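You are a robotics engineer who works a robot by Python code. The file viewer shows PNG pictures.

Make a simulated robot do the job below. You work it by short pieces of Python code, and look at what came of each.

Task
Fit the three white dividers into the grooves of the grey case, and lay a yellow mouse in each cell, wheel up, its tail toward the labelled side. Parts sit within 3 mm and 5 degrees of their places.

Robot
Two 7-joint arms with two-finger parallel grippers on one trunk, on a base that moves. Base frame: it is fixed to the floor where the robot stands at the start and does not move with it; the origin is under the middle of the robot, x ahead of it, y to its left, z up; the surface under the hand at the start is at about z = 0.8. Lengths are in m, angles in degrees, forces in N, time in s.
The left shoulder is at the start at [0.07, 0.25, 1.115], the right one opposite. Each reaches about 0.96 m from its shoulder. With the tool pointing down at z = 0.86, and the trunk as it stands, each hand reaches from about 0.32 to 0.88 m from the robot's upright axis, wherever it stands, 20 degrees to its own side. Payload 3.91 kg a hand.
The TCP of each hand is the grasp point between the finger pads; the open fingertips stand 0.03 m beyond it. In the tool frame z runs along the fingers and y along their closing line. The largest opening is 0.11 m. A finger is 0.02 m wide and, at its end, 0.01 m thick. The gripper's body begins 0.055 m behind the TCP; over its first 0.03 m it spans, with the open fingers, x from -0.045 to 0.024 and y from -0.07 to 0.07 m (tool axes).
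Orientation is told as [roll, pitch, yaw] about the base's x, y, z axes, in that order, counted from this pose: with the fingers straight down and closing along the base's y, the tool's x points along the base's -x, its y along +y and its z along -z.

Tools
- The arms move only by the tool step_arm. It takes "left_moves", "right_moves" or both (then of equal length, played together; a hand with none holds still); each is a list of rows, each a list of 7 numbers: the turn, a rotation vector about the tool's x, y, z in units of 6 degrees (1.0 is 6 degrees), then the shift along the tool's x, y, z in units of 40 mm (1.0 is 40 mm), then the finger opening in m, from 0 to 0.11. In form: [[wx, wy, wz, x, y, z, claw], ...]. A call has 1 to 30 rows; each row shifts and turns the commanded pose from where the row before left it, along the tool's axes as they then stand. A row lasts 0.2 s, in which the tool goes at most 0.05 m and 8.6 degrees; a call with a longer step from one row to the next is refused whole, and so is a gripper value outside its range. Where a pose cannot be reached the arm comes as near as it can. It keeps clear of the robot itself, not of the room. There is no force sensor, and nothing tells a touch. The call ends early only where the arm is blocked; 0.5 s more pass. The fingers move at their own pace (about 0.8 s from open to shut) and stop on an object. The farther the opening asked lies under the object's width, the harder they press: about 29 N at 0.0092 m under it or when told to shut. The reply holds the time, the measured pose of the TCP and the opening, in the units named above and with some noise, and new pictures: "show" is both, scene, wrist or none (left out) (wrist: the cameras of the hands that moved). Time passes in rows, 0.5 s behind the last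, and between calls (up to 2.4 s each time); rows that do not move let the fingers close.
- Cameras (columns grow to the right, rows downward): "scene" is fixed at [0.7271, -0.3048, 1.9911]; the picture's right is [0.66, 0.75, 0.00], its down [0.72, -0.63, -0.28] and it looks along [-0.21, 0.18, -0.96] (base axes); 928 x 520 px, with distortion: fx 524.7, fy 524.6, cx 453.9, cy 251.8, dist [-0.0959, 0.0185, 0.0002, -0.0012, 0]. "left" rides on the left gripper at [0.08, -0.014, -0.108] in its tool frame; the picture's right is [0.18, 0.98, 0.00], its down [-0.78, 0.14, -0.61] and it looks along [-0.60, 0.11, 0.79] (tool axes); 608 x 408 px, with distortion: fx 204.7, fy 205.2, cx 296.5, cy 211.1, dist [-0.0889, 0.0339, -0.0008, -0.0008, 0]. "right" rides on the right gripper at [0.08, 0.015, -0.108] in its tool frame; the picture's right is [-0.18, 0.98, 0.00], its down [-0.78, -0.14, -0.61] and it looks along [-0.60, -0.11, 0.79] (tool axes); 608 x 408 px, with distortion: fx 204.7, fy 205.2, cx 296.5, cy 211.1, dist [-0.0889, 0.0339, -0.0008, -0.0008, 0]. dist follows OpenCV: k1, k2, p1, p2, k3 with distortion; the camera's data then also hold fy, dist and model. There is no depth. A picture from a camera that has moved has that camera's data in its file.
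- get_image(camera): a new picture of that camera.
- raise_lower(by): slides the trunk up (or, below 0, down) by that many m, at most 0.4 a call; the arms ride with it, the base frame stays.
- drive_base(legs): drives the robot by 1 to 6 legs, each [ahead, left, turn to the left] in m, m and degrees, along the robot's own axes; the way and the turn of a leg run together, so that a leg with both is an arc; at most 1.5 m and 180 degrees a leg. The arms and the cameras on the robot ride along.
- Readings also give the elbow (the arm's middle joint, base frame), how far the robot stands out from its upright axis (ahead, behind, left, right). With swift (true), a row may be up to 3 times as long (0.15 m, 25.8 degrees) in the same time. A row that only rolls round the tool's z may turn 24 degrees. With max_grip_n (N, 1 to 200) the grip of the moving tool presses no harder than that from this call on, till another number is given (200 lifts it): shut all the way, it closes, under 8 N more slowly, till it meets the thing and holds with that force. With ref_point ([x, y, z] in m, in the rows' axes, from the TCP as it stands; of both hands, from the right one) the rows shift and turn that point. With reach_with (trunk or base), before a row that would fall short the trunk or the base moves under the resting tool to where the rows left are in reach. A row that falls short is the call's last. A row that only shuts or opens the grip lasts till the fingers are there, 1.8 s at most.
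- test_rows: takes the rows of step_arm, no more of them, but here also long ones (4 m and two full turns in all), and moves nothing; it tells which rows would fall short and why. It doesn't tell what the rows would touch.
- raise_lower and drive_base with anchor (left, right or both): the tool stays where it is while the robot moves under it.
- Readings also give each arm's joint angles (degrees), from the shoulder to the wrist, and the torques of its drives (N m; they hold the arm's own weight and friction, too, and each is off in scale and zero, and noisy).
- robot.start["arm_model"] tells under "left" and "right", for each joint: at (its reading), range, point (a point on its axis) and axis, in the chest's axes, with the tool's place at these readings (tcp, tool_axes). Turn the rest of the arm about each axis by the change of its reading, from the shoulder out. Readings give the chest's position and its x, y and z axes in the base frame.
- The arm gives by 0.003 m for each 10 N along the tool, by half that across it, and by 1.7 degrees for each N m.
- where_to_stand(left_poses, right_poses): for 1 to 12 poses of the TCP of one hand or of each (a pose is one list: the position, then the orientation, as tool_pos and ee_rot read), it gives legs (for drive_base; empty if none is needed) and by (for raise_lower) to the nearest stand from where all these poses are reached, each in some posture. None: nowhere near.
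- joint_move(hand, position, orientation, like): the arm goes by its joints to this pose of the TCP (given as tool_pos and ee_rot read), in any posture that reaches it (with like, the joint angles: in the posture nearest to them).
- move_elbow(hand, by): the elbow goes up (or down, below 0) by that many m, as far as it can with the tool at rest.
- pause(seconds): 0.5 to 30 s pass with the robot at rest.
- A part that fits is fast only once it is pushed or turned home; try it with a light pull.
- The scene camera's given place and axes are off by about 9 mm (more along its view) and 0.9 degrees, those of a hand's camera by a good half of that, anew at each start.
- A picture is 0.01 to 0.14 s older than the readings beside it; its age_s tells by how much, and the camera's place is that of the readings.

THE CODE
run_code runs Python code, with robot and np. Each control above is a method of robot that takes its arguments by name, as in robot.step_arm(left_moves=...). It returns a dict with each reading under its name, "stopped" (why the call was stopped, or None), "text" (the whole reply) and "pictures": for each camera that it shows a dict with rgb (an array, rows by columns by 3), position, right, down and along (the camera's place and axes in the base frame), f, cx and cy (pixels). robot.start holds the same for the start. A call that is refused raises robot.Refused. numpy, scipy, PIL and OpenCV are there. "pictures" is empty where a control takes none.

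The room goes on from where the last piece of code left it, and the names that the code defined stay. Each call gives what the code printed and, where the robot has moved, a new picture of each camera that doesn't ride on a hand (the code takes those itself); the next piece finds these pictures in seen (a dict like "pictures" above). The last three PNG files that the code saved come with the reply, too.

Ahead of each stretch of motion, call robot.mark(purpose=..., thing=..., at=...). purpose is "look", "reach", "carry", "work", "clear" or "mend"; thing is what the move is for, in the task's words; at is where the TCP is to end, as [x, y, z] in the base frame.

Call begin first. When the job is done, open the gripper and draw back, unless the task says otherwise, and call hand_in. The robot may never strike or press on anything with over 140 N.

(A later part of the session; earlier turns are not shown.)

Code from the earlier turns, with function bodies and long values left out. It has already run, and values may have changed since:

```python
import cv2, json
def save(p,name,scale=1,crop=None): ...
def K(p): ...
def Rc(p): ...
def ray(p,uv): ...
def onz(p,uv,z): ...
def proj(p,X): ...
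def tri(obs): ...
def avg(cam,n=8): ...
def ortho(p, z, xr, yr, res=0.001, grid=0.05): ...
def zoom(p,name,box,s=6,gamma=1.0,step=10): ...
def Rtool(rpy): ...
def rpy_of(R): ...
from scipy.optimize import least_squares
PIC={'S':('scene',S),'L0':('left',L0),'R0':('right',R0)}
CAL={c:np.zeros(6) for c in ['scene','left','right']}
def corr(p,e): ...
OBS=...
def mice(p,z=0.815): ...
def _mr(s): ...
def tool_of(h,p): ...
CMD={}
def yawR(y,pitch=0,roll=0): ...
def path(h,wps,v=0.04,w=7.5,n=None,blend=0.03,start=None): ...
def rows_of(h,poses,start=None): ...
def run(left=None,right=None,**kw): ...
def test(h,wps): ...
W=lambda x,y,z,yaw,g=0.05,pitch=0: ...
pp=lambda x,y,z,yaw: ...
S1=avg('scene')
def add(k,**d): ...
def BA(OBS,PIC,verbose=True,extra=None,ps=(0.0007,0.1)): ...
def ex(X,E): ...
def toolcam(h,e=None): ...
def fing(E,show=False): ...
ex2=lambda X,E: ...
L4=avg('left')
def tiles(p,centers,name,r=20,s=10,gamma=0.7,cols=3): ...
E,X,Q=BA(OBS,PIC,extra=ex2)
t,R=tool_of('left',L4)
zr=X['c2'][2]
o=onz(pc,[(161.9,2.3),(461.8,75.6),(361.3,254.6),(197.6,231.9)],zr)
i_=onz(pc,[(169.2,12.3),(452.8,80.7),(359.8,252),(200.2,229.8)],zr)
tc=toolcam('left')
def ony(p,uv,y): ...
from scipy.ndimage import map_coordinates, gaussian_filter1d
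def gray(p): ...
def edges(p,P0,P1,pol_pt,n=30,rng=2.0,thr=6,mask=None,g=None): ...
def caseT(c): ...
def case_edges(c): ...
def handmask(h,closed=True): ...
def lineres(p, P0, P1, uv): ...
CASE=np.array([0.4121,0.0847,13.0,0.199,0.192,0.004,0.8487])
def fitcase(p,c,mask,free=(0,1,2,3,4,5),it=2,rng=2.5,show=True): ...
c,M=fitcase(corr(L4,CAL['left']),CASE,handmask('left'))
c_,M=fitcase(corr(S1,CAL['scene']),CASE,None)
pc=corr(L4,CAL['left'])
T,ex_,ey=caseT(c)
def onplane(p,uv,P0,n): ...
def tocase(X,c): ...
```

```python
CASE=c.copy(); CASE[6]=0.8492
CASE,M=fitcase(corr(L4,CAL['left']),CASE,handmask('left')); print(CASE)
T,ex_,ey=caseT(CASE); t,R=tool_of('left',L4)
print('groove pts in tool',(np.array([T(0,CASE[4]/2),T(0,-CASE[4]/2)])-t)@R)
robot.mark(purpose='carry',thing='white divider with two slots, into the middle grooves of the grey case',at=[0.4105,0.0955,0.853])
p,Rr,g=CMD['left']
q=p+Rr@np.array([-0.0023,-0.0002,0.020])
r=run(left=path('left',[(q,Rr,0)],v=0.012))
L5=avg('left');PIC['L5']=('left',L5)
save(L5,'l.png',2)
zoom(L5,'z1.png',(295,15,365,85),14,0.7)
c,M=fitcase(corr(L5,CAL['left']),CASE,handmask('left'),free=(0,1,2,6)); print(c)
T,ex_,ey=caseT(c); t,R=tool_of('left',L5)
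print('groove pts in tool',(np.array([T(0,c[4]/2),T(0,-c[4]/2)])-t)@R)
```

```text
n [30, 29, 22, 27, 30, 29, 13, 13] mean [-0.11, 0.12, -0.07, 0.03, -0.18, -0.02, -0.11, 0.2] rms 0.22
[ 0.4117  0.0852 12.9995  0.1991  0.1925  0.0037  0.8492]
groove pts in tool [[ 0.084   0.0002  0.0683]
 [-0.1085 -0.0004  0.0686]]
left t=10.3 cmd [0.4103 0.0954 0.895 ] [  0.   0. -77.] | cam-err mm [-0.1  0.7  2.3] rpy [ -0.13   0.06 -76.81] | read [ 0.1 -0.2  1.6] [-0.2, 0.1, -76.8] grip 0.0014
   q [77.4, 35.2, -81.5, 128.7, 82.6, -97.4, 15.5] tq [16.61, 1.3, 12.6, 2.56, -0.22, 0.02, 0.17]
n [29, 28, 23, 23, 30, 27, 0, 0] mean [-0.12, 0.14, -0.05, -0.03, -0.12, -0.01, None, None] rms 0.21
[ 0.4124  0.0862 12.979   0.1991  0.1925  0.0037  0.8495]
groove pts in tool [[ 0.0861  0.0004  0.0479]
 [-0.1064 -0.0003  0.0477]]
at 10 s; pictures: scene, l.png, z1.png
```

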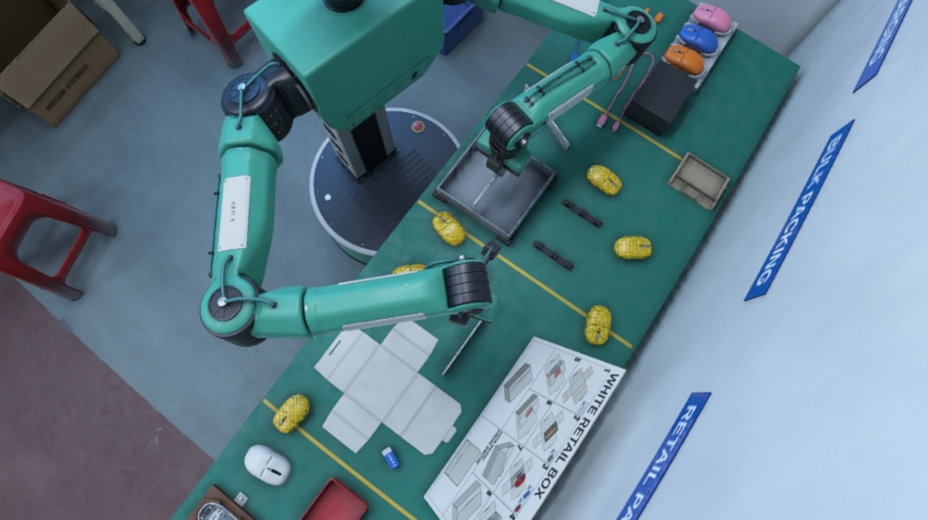

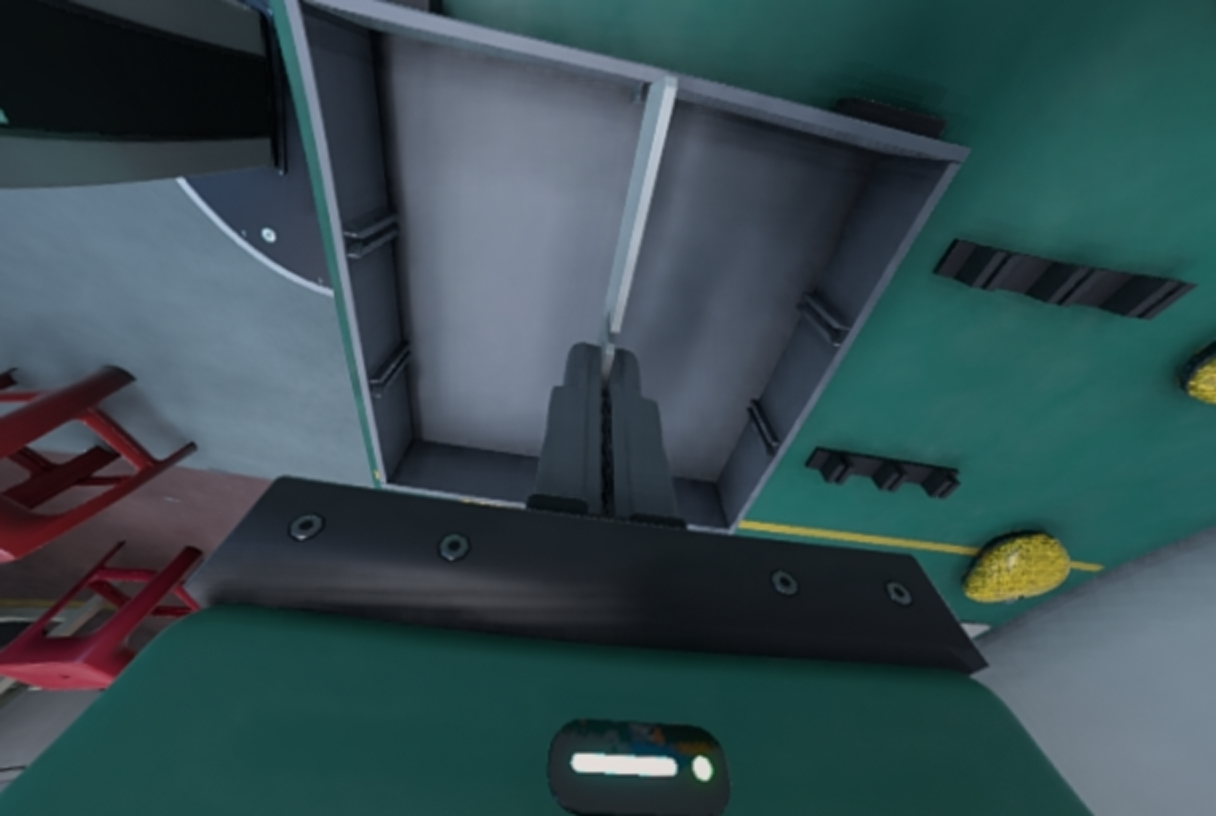

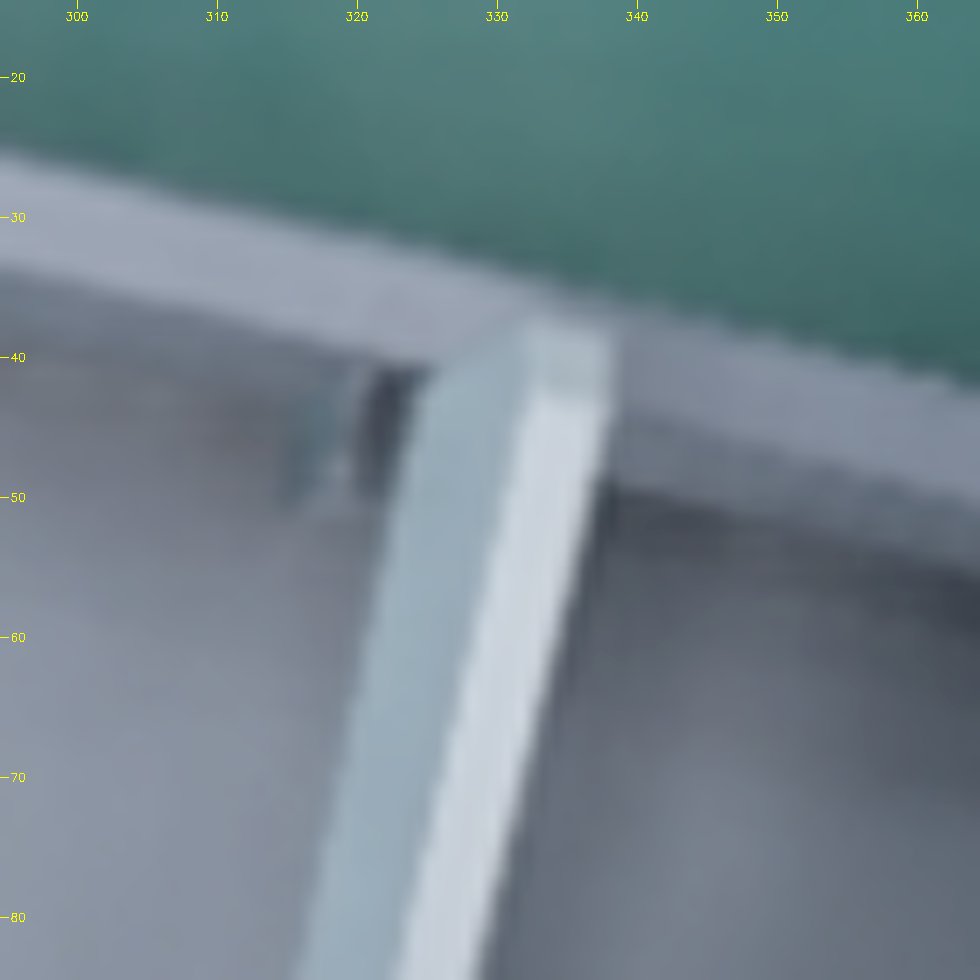

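```python
def look(h,name,box=None,mask=None,s=10):
    p=avg(h); PIC[name]=(h,p); save(p,'l.png',2)
    if box: zoom(p,'z1.png',box,s,0.7)
    return p
def casefit_tool(h,p,pts,mask=None):
    c,M=fitcase(corr(p,CAL[h]),CASE,handmask(h) if mask is None else mask,free=(0,1,2,6),it=3,rng=3); 
    T,ex_,ey=caseT(c); t,R=tool_of(h,p); P=(np.array([T(*q) for q in pts])-t)@R
    print('case',c[[0,1,2,6]],'pts in tool\n',P); return c,P
p,Rr,g=CMD['left']
r=run(left=path('left',[(p+[0,0,-0.016],Rr,0)],v=0.005))
L6=look('left','L6',(295,15,365,85),s=14)
c,P_=casefit_tool('left',L6,[(0,CASE[4]/2),(0,-CASE[4]/2)])
```

```text
left t=11.6 cmd [0.4103 0.0954 0.879 ] [  0.   0. -77.] | cam-err mm [-0.5 -0.1  3.8] rpy [ -0.15  -0.05 -76.81] | read [-0.5  0.1  3.1] [0.0, 0.1, -76.9] grip 0.0014
   q [76.0, 35.2, -82.7, 128.5, 80.3, -96.4, 15.2] tq [16.42, 0.1, 12.18, 2.82, -0.08, -0.02, 0.22]
n [26, 26, 21, 22, 27, 25, 0, 0] mean [-0.15, 0.19, -0.08, -0.0, -0.28, 0.09, None, None] rms 0.24
case [ 0.412   0.0859 13.088   0.8504] pts in tool
 [[ 0.0866  0.0002  0.0324]
 [-0.1059 -0.0001  0.0325]]
at 12 s; pictures: scene, l.png, z1.png
```

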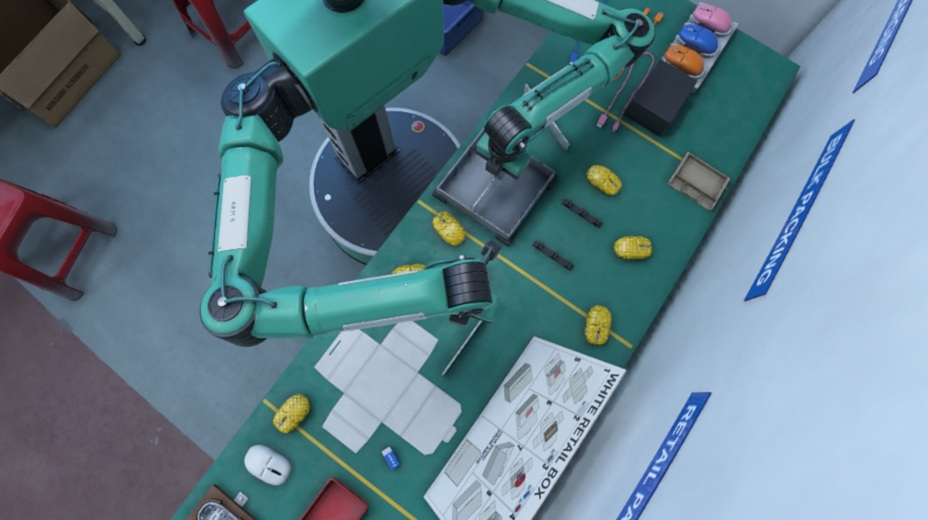

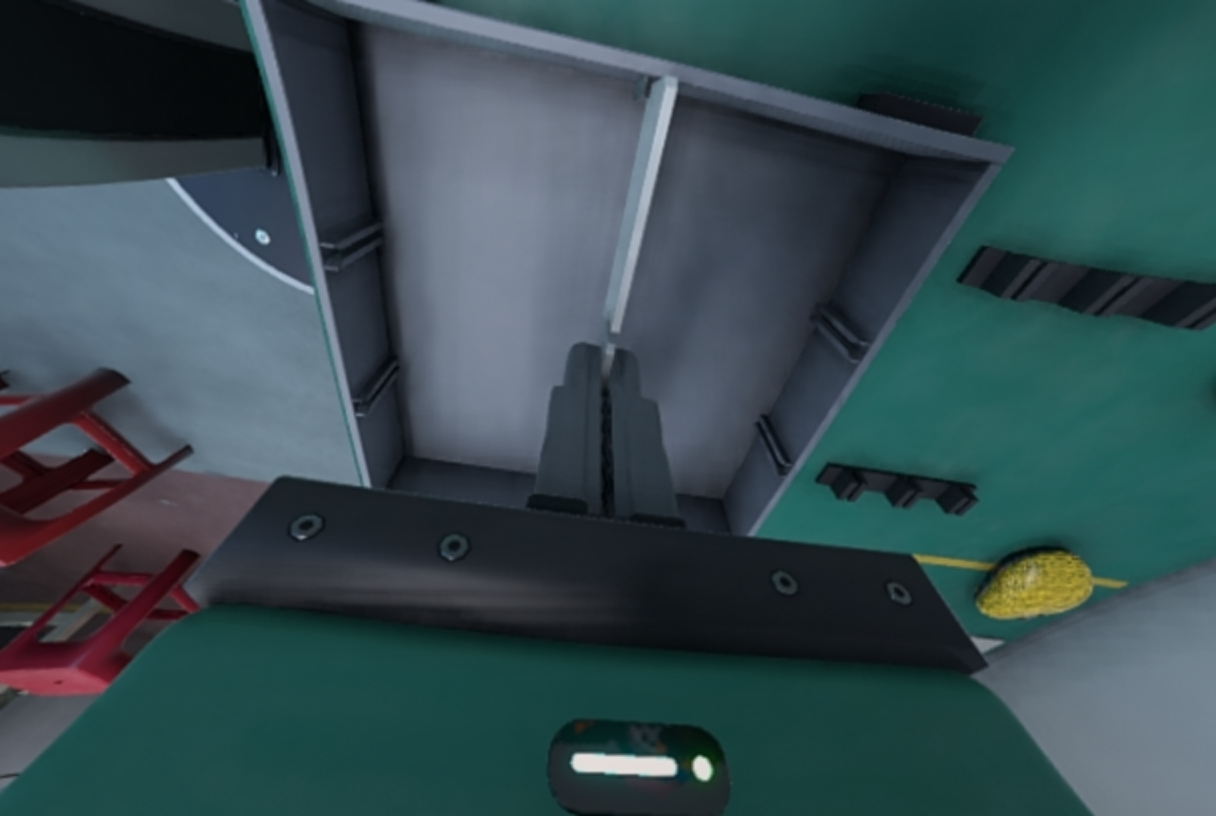

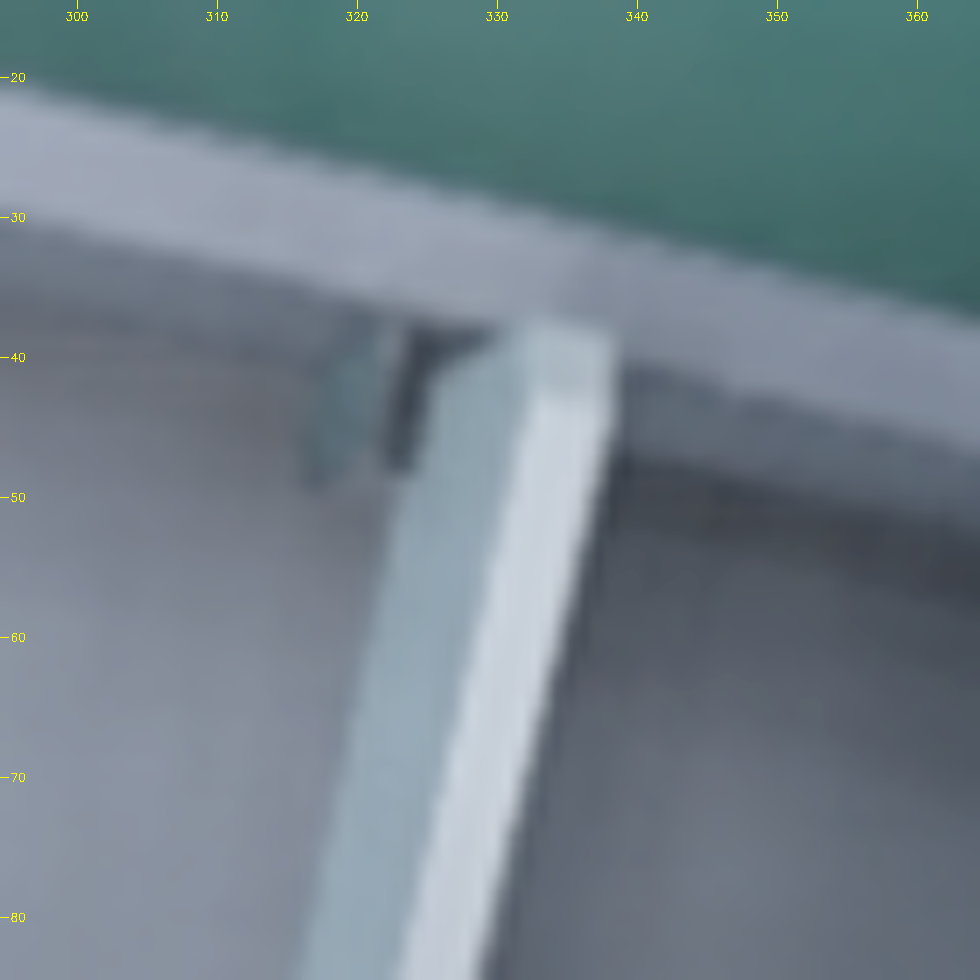

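```python
robot.mark(purpose='work',thing='press the two-slot white divider home in its grooves',at=[0.4103,0.0954,0.849])
p,Rr,g=CMD['left']
r=run(left=path('left',[(p+[0,0,-0.030],Rr,0)],v=0.007))
L7=look('left','L7',(295,5,365,75),s=14)
c,P_=casefit_tool('left',L7,[(0,CASE[4]/2),(0,-CASE[4]/2)])
```

```text
left t=13.2 cmd [0.4103 0.0954 0.849 ] [  0.   0. -77.] | cam-err mm [-1.9 -0.2  2.8] rpy [ -0.1    0.02 -76.86] | read [-0.7  0.5  3.6] [-0.1, 0.1, -76.9] grip 0.0014
   q [73.3, 35.3, -85.0, 127.7, 76.2, -94.6, 14.3] tq [15.96, 1.95, 10.91, 2.39, -0.17, -0.32, 0.13]
n [21, 19, 16, 19, 21, 19, 0, 0] mean [-0.19, 0.28, -0.0, 0.01, -0.18, 0.09, None, None] rms 0.26
case [ 0.4107  0.0859 13.112   0.8488] pts in tool
 [[ 0.0867  0.0001  0.0031]
 [-0.1058  0.      0.003 ]]
at 13 s; pictures: scene, l.png, z1.png
```

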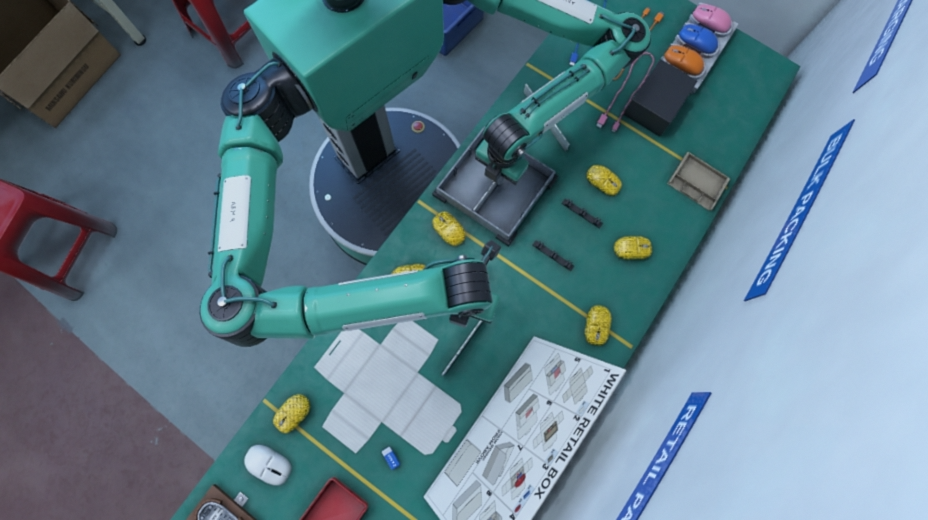

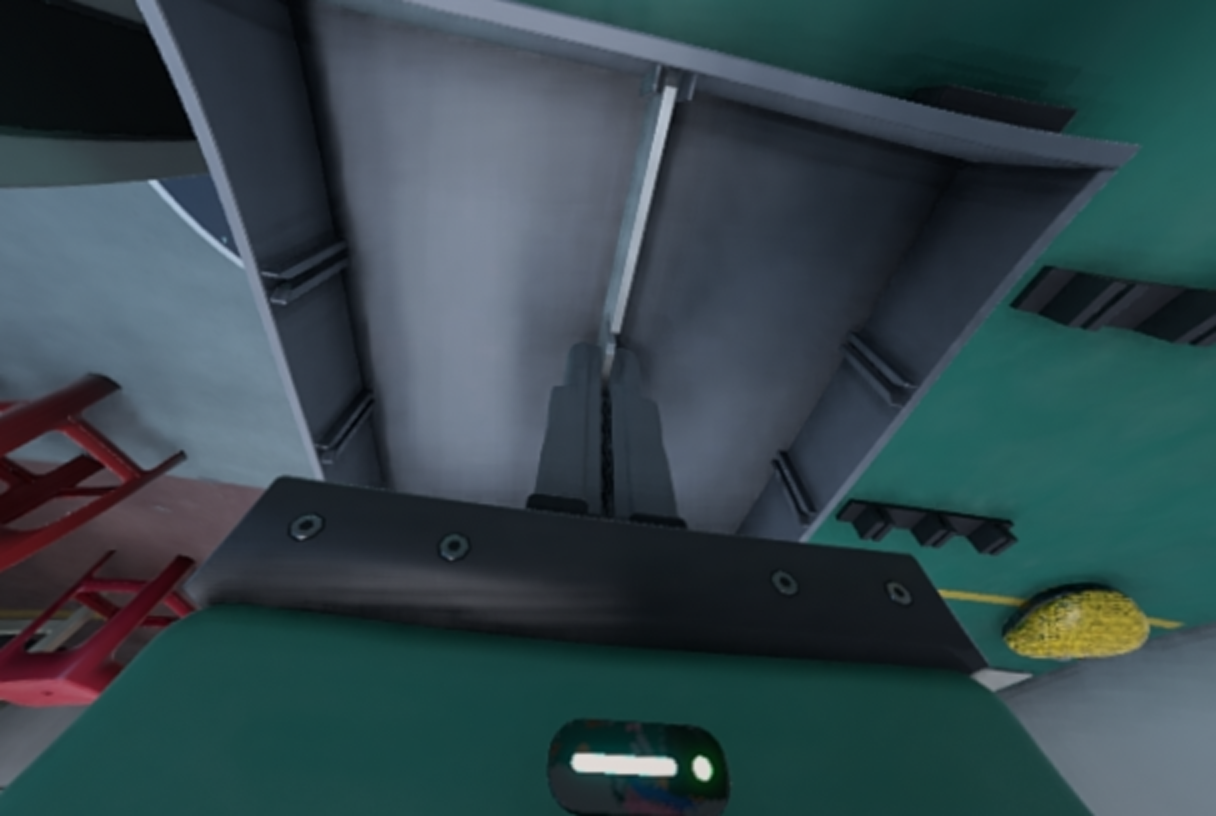

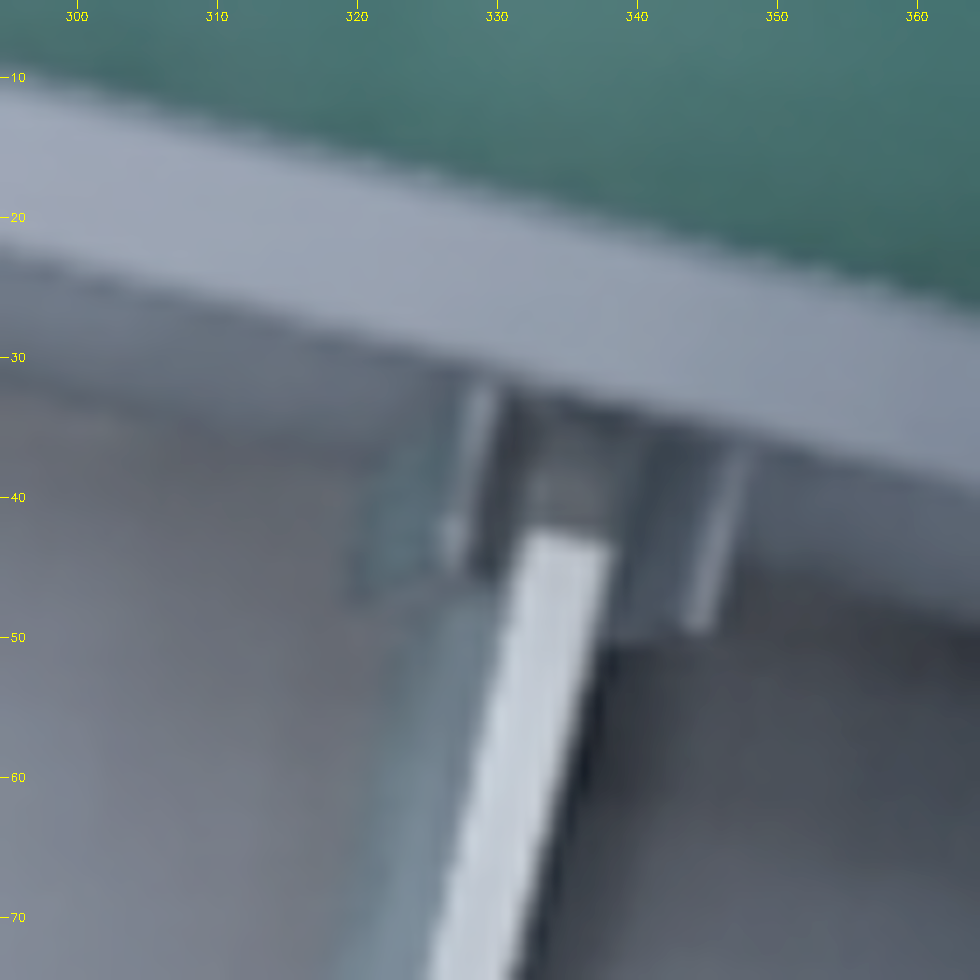

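```python
p,Rr,g=CMD['left']
r=run(left=path('left',[(p+[0,0,-0.004],Rr,0)],v=0.003))
L8=look('left','L8',(295,5,365,75),s=14)
c,P_=casefit_tool('left',L8,[(0,CASE[4]/2),(0,-CASE[4]/2)])
save(np.hstack([zoom(p_,None,(280,140,335,205),10,0.6) for p_ in (L4,L7,L8)]),'z2.png')
```

```text
left t=14.0 cmd [0.4103 0.0954 0.845 ] [  0.   0. -77.] | cam-err mm [-1.8 -0.   6.7] rpy [ -0.06   0.   -76.85] | read [-0.6  0.7  7.5] [0.0, 0.1, -76.9] grip 0.0014
   q [73.2, 35.4, -85.0, 127.6, 76.1, -94.5, 14.2] tq [13.01, 1.76, 6.54, 2.26, -0.52, -0.01, 0.18]
n [21, 18, 16, 19, 21, 19, 0, 0] mean [-0.19, 0.3, -0.03, -0.09, -0.16, 0.06, None, None] rms 0.29
case [ 0.4107  0.0859 13.0919  0.8487] pts in tool
 [[ 0.0866  0.0001  0.003 ]
 [-0.106  -0.0001  0.003 ]]
at 14 s; pictures: scene, l.png, z1.png, z2.png
```

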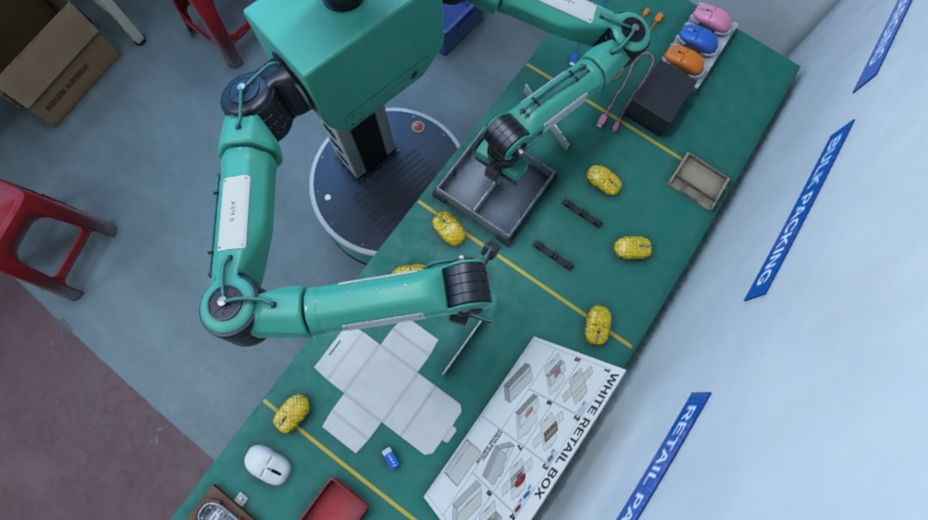

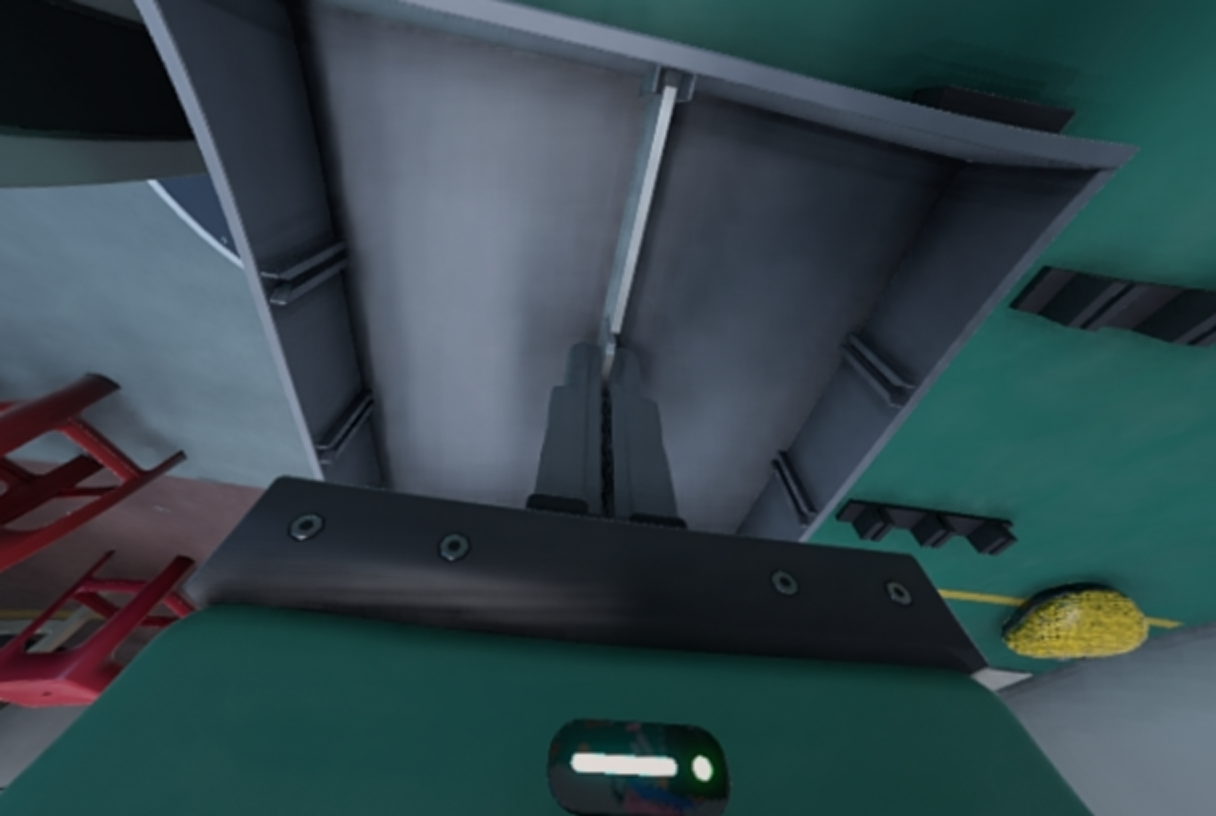

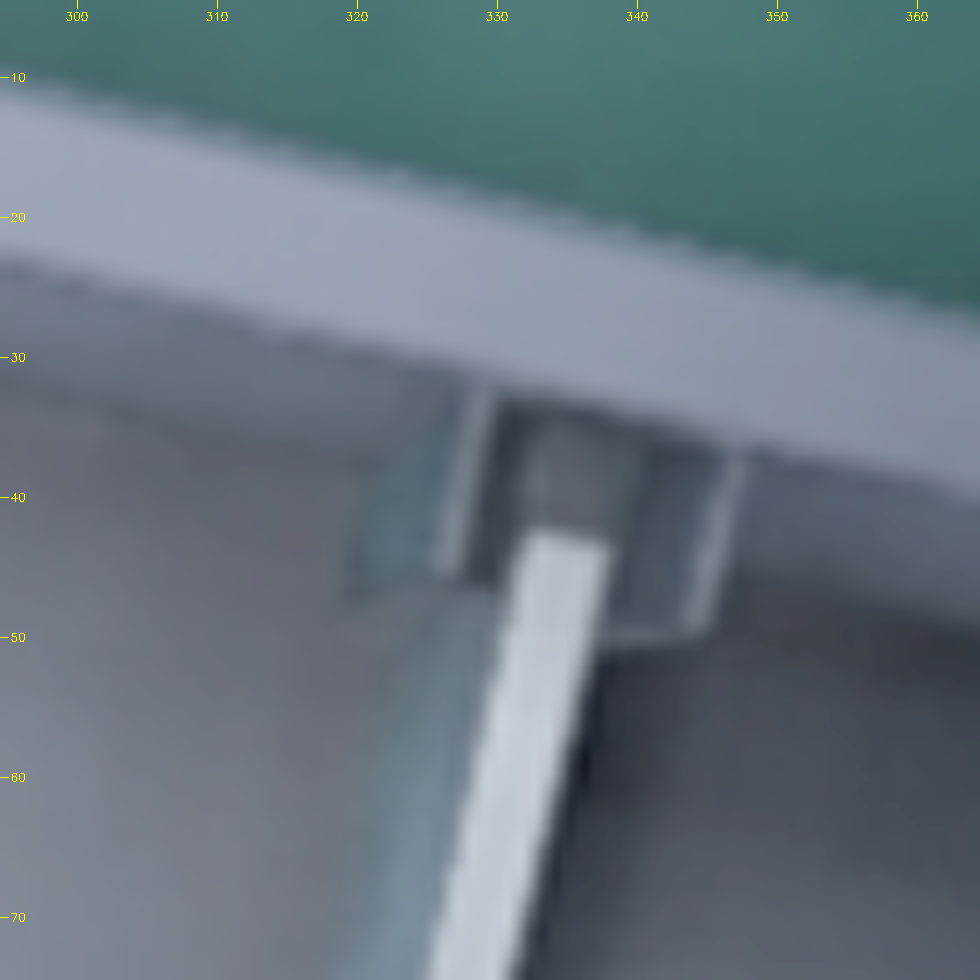

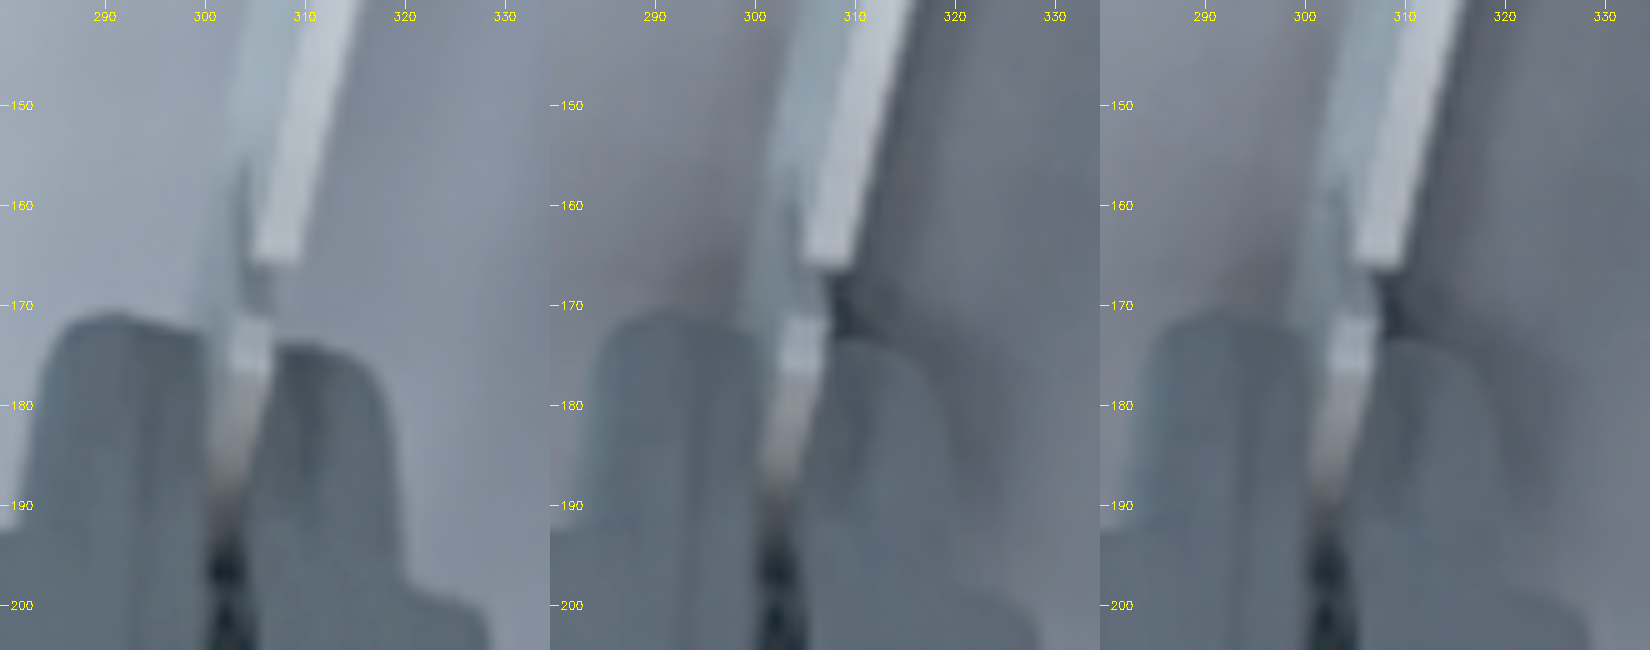

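```python
robot.mark(purpose='work',thing='light pull on the fitted white divider',at=[0.4103,0.0954,0.8515])
p,Rr,g=CMD['left']
r=run(left=path('left',[(np.r_[p[:2],0.8515],Rr,0)],v=0.004))
L9=look('left','L9',(295,5,365,75),s=14)
c,P_=casefit_tool('left',L9,[(0,CASE[4]/2),(0,-CASE[4]/2)])
```

```text
left t=15.2 cmd [0.4103 0.0954 0.8515] [  0.   0. -77.] | cam-err mm [-0.5  0.3  1.8] rpy [ -0.04  -0.   -76.8 ] | read [ 0.8 -0.6  2.5] [-0.1, 0.1, -76.8] grip 0.0014
   q [73.4, 35.3, -84.7, 127.7, 76.5, -94.8, 14.3] tq [16.8, 0.42, 12.62, 2.82, -0.15, -0.02, 0.16]
n [21, 17, 18, 16, 21, 19, 0, 0] mean [-0.25, 0.31, 0.0, 0.02, -0.24, 0.07, None, None] rms 0.26
case [ 0.4117  0.0864 13.108   0.8484] pts in tool
 [[ 0.0867 -0.0001  0.0049]
 [-0.1058 -0.0004  0.0049]]
at 15 s; pictures: scene, l.png, z1.png
```

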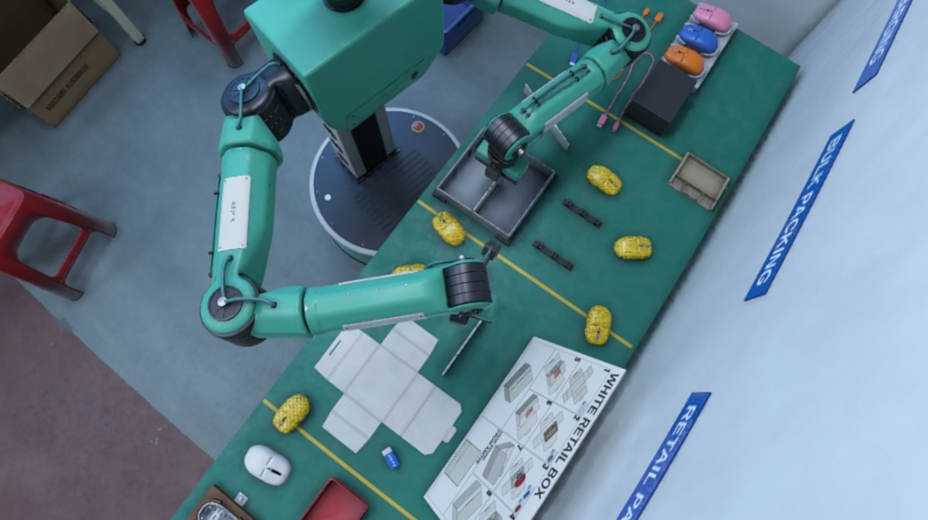

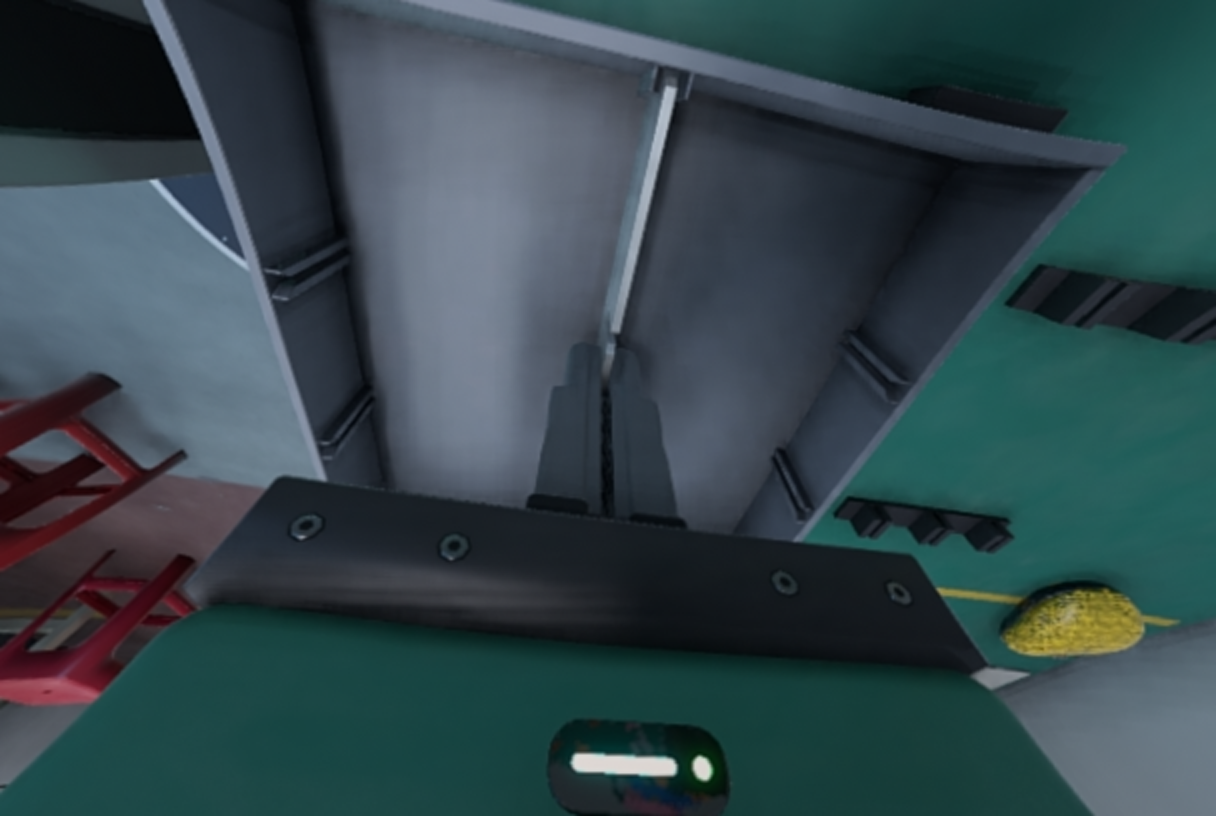

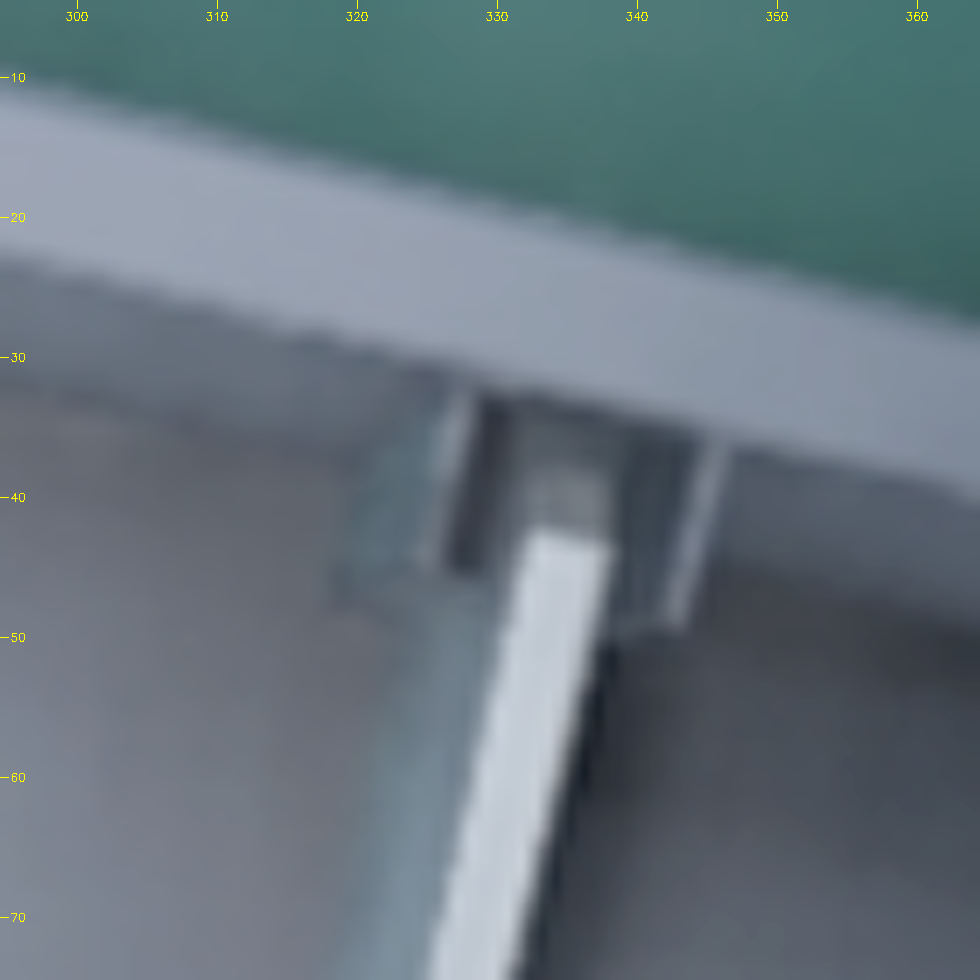

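```python
robot.mark(purpose='work',thing='press the two-slot white divider home in its grooves',at=[0.4103,0.0954,0.8497])
p,Rr,g=CMD['left']
r=run(left=path('left',[(np.r_[p[:2],0.840],Rr,0)],v=0.005))
L10=look('left','L10')
c,P_=casefit_tool('left',L10,[(0,CASE[4]/2),(0,-CASE[4]/2)])
save(np.hstack([zoom(p_,None,(280,140,335,205),10,0.6) for p_ in (L8,L10)]),'z2.png')
# floor depth from the wall/floor junction
pc=corr(L10,CAL['left']); T,ex_,ey=caseT(c)
for s in(-1,1):
    m=edges(pc,T(s*c[3]/2,-.09,-.04),T(s*c[3]/2,.09,-.04),-s*ex_,n=40,rng=3,thr=2,mask=handmask('left'))
    print(s,np.round(tocase(onplane(pc,m[:,1:],T(s*c[3]/2,0),ex_),c)[:,2]*1000,1))
```

```text
left t=16.2 cmd [0.4103 0.0954 0.84  ] [  0.   0. -77.] | cam-err mm [-0.3 -0.3 12.5] rpy [  0.32   0.01 -76.87] | read [-0.  -0.4 12.8] [0.4, 0.0, -76.8] grip 0.0014
   q [73.1, 35.3, -85.0, 127.5, 75.7, -94.6, 14.2] tq [9.06, 0.7, 2.24, 1.09, -0.4, 0.9, 0.1]
n [21, 18, 15, 19, 21, 19, 0, 0] mean [-0.19, 0.27, -0.08, -0.14, -0.18, 0.09, None, None] rms 0.28
case [ 0.4118  0.0857 13.0561  0.8496] pts in tool
 [[ 0.0867 -0.0002  0.0029]
 [-0.1059 -0.0004  0.0028]]
-1 [-42.9 -43.3 -44.  -44.3 -43.1 -43.4 -43.9 -41.2 -44.2 -44.3 -43.5 -43.3 -44.  -43.7 -42.5 -42.7 -42.9 -42.8 -42.7]
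1 [-39.5 -39.3 -39.7 -39.3 -39.2 -39.3 -39.2 -39.2 -39.5 -40.8 -44.6 -39.4 -39.6 -39.6 -39.4 -39.4 -39.6 -39.5 -39.5 -39.7 -39.7 -39.5 -42.1 -43.6 -39.4 -39.4
 -41.9 -41.6]
at 16 s; pictures: scene, l.png, z2.png
```

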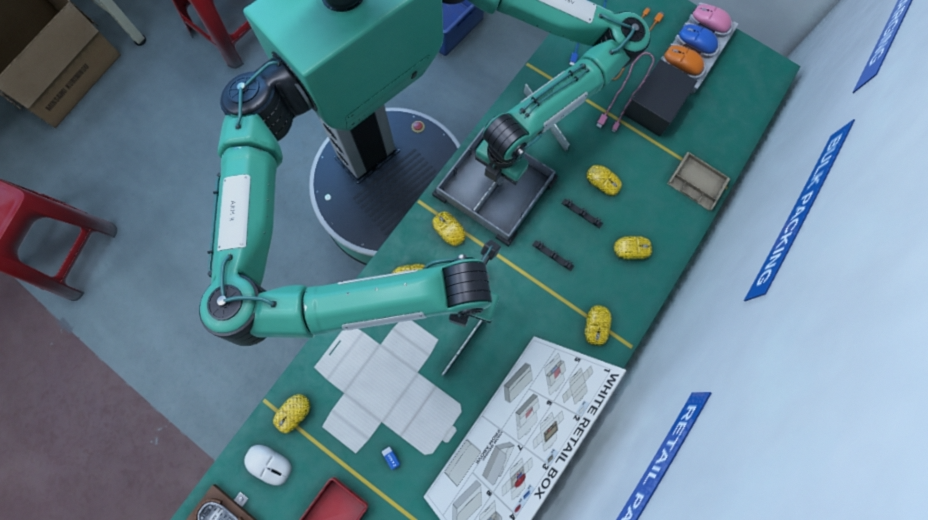

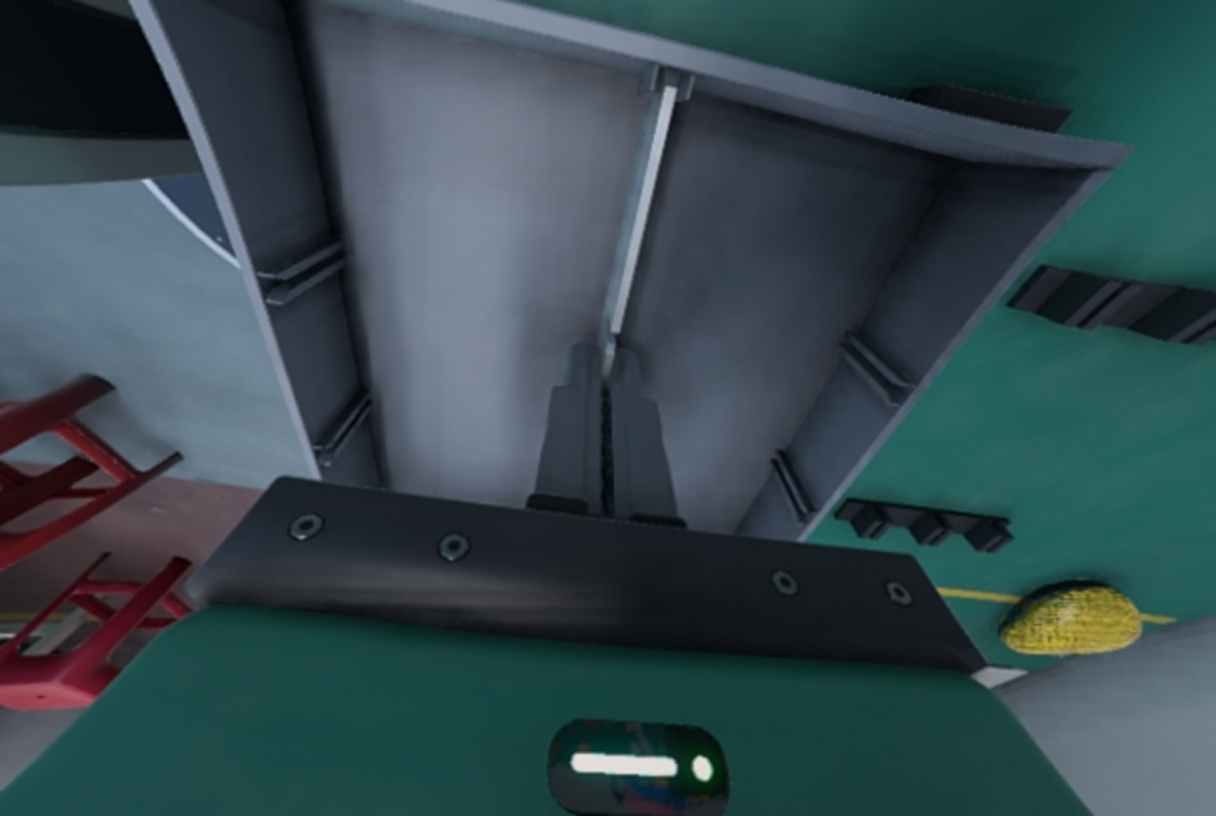

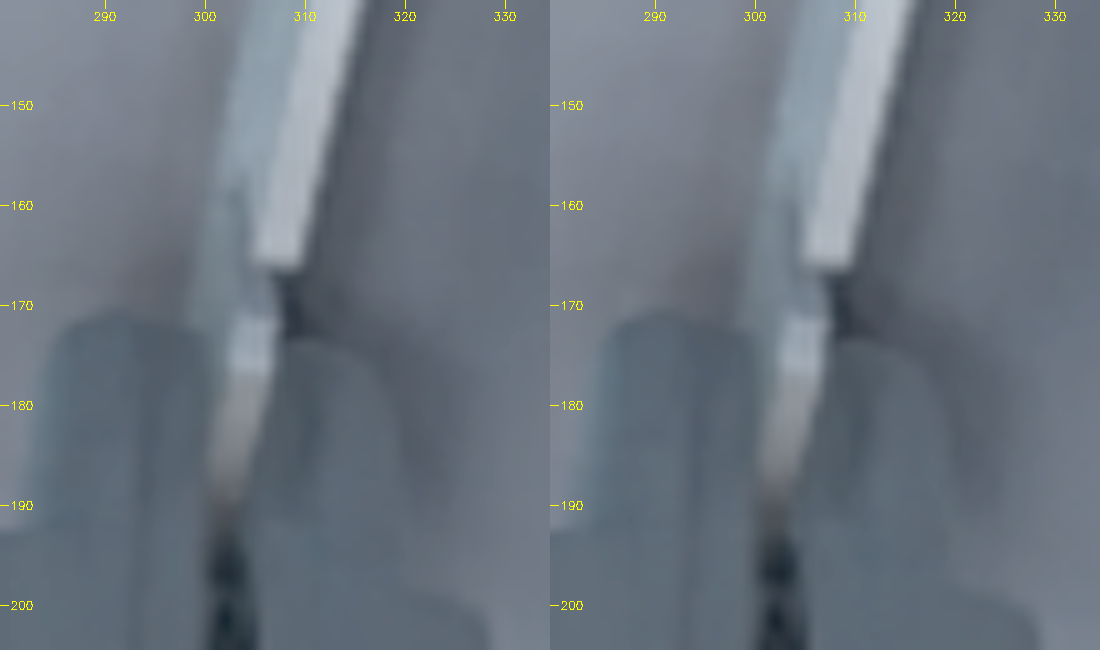

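```python
robot.mark(purpose='work',thing='light pull on the fitted white divider',at=[0.4103,0.0954,0.8507])
p,Rr,g=CMD['left']
r=run(left=path('left',[(np.r_[p[:2],0.8507],Rr,0)],v=0.005))
L11=avg('left')
c,P_=casefit_tool('left',L11,[(0,CASE[4]/2),(0,-CASE[4]/2)])
```

```text
left t=17.1 cmd [0.4103 0.0954 0.8507] [  0.   0. -77.] | cam-err mm [-1.3  1.2  0.7] rpy [ -0.    -0.05 -76.82] | read [ 0.2 -0.5  2.3] [-0.1, 0.0, -76.9] grip 0.0014
   q [73.2, 35.3, -84.7, 127.6, 76.2, -94.7, 14.3] tq [16.53, 0.62, 12.98, 3.14, -0.06, -0.13, 0.25]
n [21, 18, 12, 0, 20, 19, 0, 0] mean [-0.21, 0.35, 0.0, None, -0.18, 0.17, None, None] rms 0.29
case [ 0.4114  0.0843 13.0251  0.8483] pts in tool
 [[ 0.0837 -0.0002  0.003 ]
 [-0.1088 -0.0007  0.0032]]
at 17 s; pictures: scene
```

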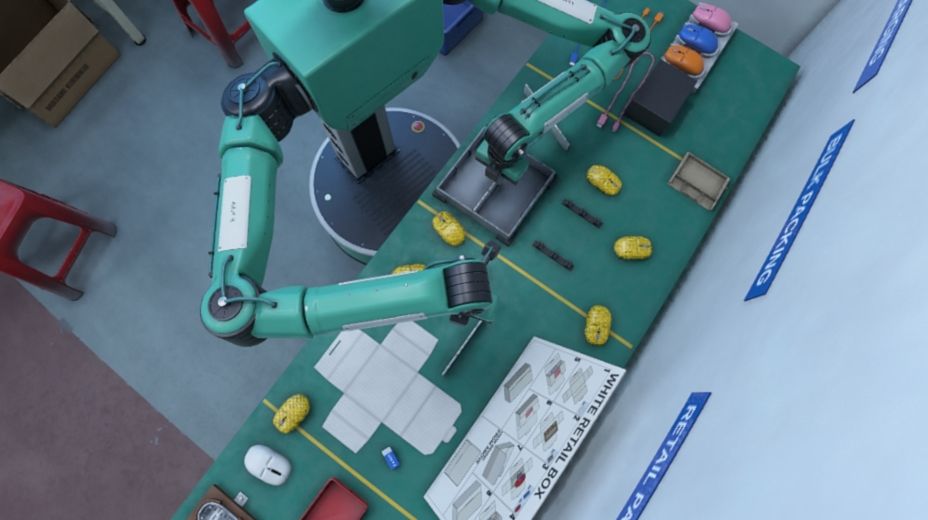

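```python
def withpose(p,q): 
    o=dict(q); o['rgb']=p['rgb']; return o
for nm,p_ in (('L7',L7),('L8',L8),('L9',L9),('L10',L10),('L11',L11)):
    print(nm); c,P_=casefit_tool('left',withpose(p_,L7),[(0,CASE[4]/2),(0,-CASE[4]/2)])
save(np.hstack([zoom(p_,None,(520,60,580,110),9,0.6) for p_ in (L8,L9,L11)]),'z2.png')
```

```text
L7
n [21, 19, 16, 19, 21, 19, 0, 0] mean [-0.19, 0.28, -0.0, 0.01, -0.18, 0.09, None, None] rms 0.26
case [ 0.4107  0.0859 13.112   0.8488] pts in tool
 [[ 0.0867  0.0001  0.0031]
 [-0.1058  0.      0.003 ]]
L8
n [21, 19, 16, 19, 21, 19, 0, 0] mean [-0.27, 0.29, -0.01, -0.09, -0.09, 0.09, None, None] rms 0.29
case [ 0.4105  0.0857 13.0882  0.8489] pts in tool
 [[ 0.0866 -0.      0.003 ]
 [-0.106  -0.0002  0.0029]]
L9
n [0, 4, 19, 18, 21, 19, 0, 0] mean [None, 0.01, -0.08, 0.04, -0.18, 0.18, None, None] rms 0.29
case [ 0.412   0.086  13.0538  0.8491] pts in tool
 [[ 0.0865  0.0015  0.0028]
 [-0.106   0.0012  0.0027]]
L10
n [21, 18, 14, 19, 21, 19, 0, 0] mean [-0.2, 0.27, -0.04, -0.03, -0.17, 0.08, None, None] rms 0.26
case [ 0.4096  0.0856 13.0508  0.8489] pts in tool
 [[ 0.0867 -0.0009  0.003 ]
 [-0.1059 -0.0012  0.0029]]
L11
n [21, 19, 16, 19, 21, 19, 0, 0] mean [-0.22, 0.3, -0.02, -0.06, -0.17, 0.06, None, None] rms 0.28
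case [ 0.41    0.0858 13.0409  0.8488] pts in tool
 [[ 0.0868 -0.0004  0.0031]
 [-0.1058 -0.0008  0.003 ]]
at 17 s; pictures: z2.png
```

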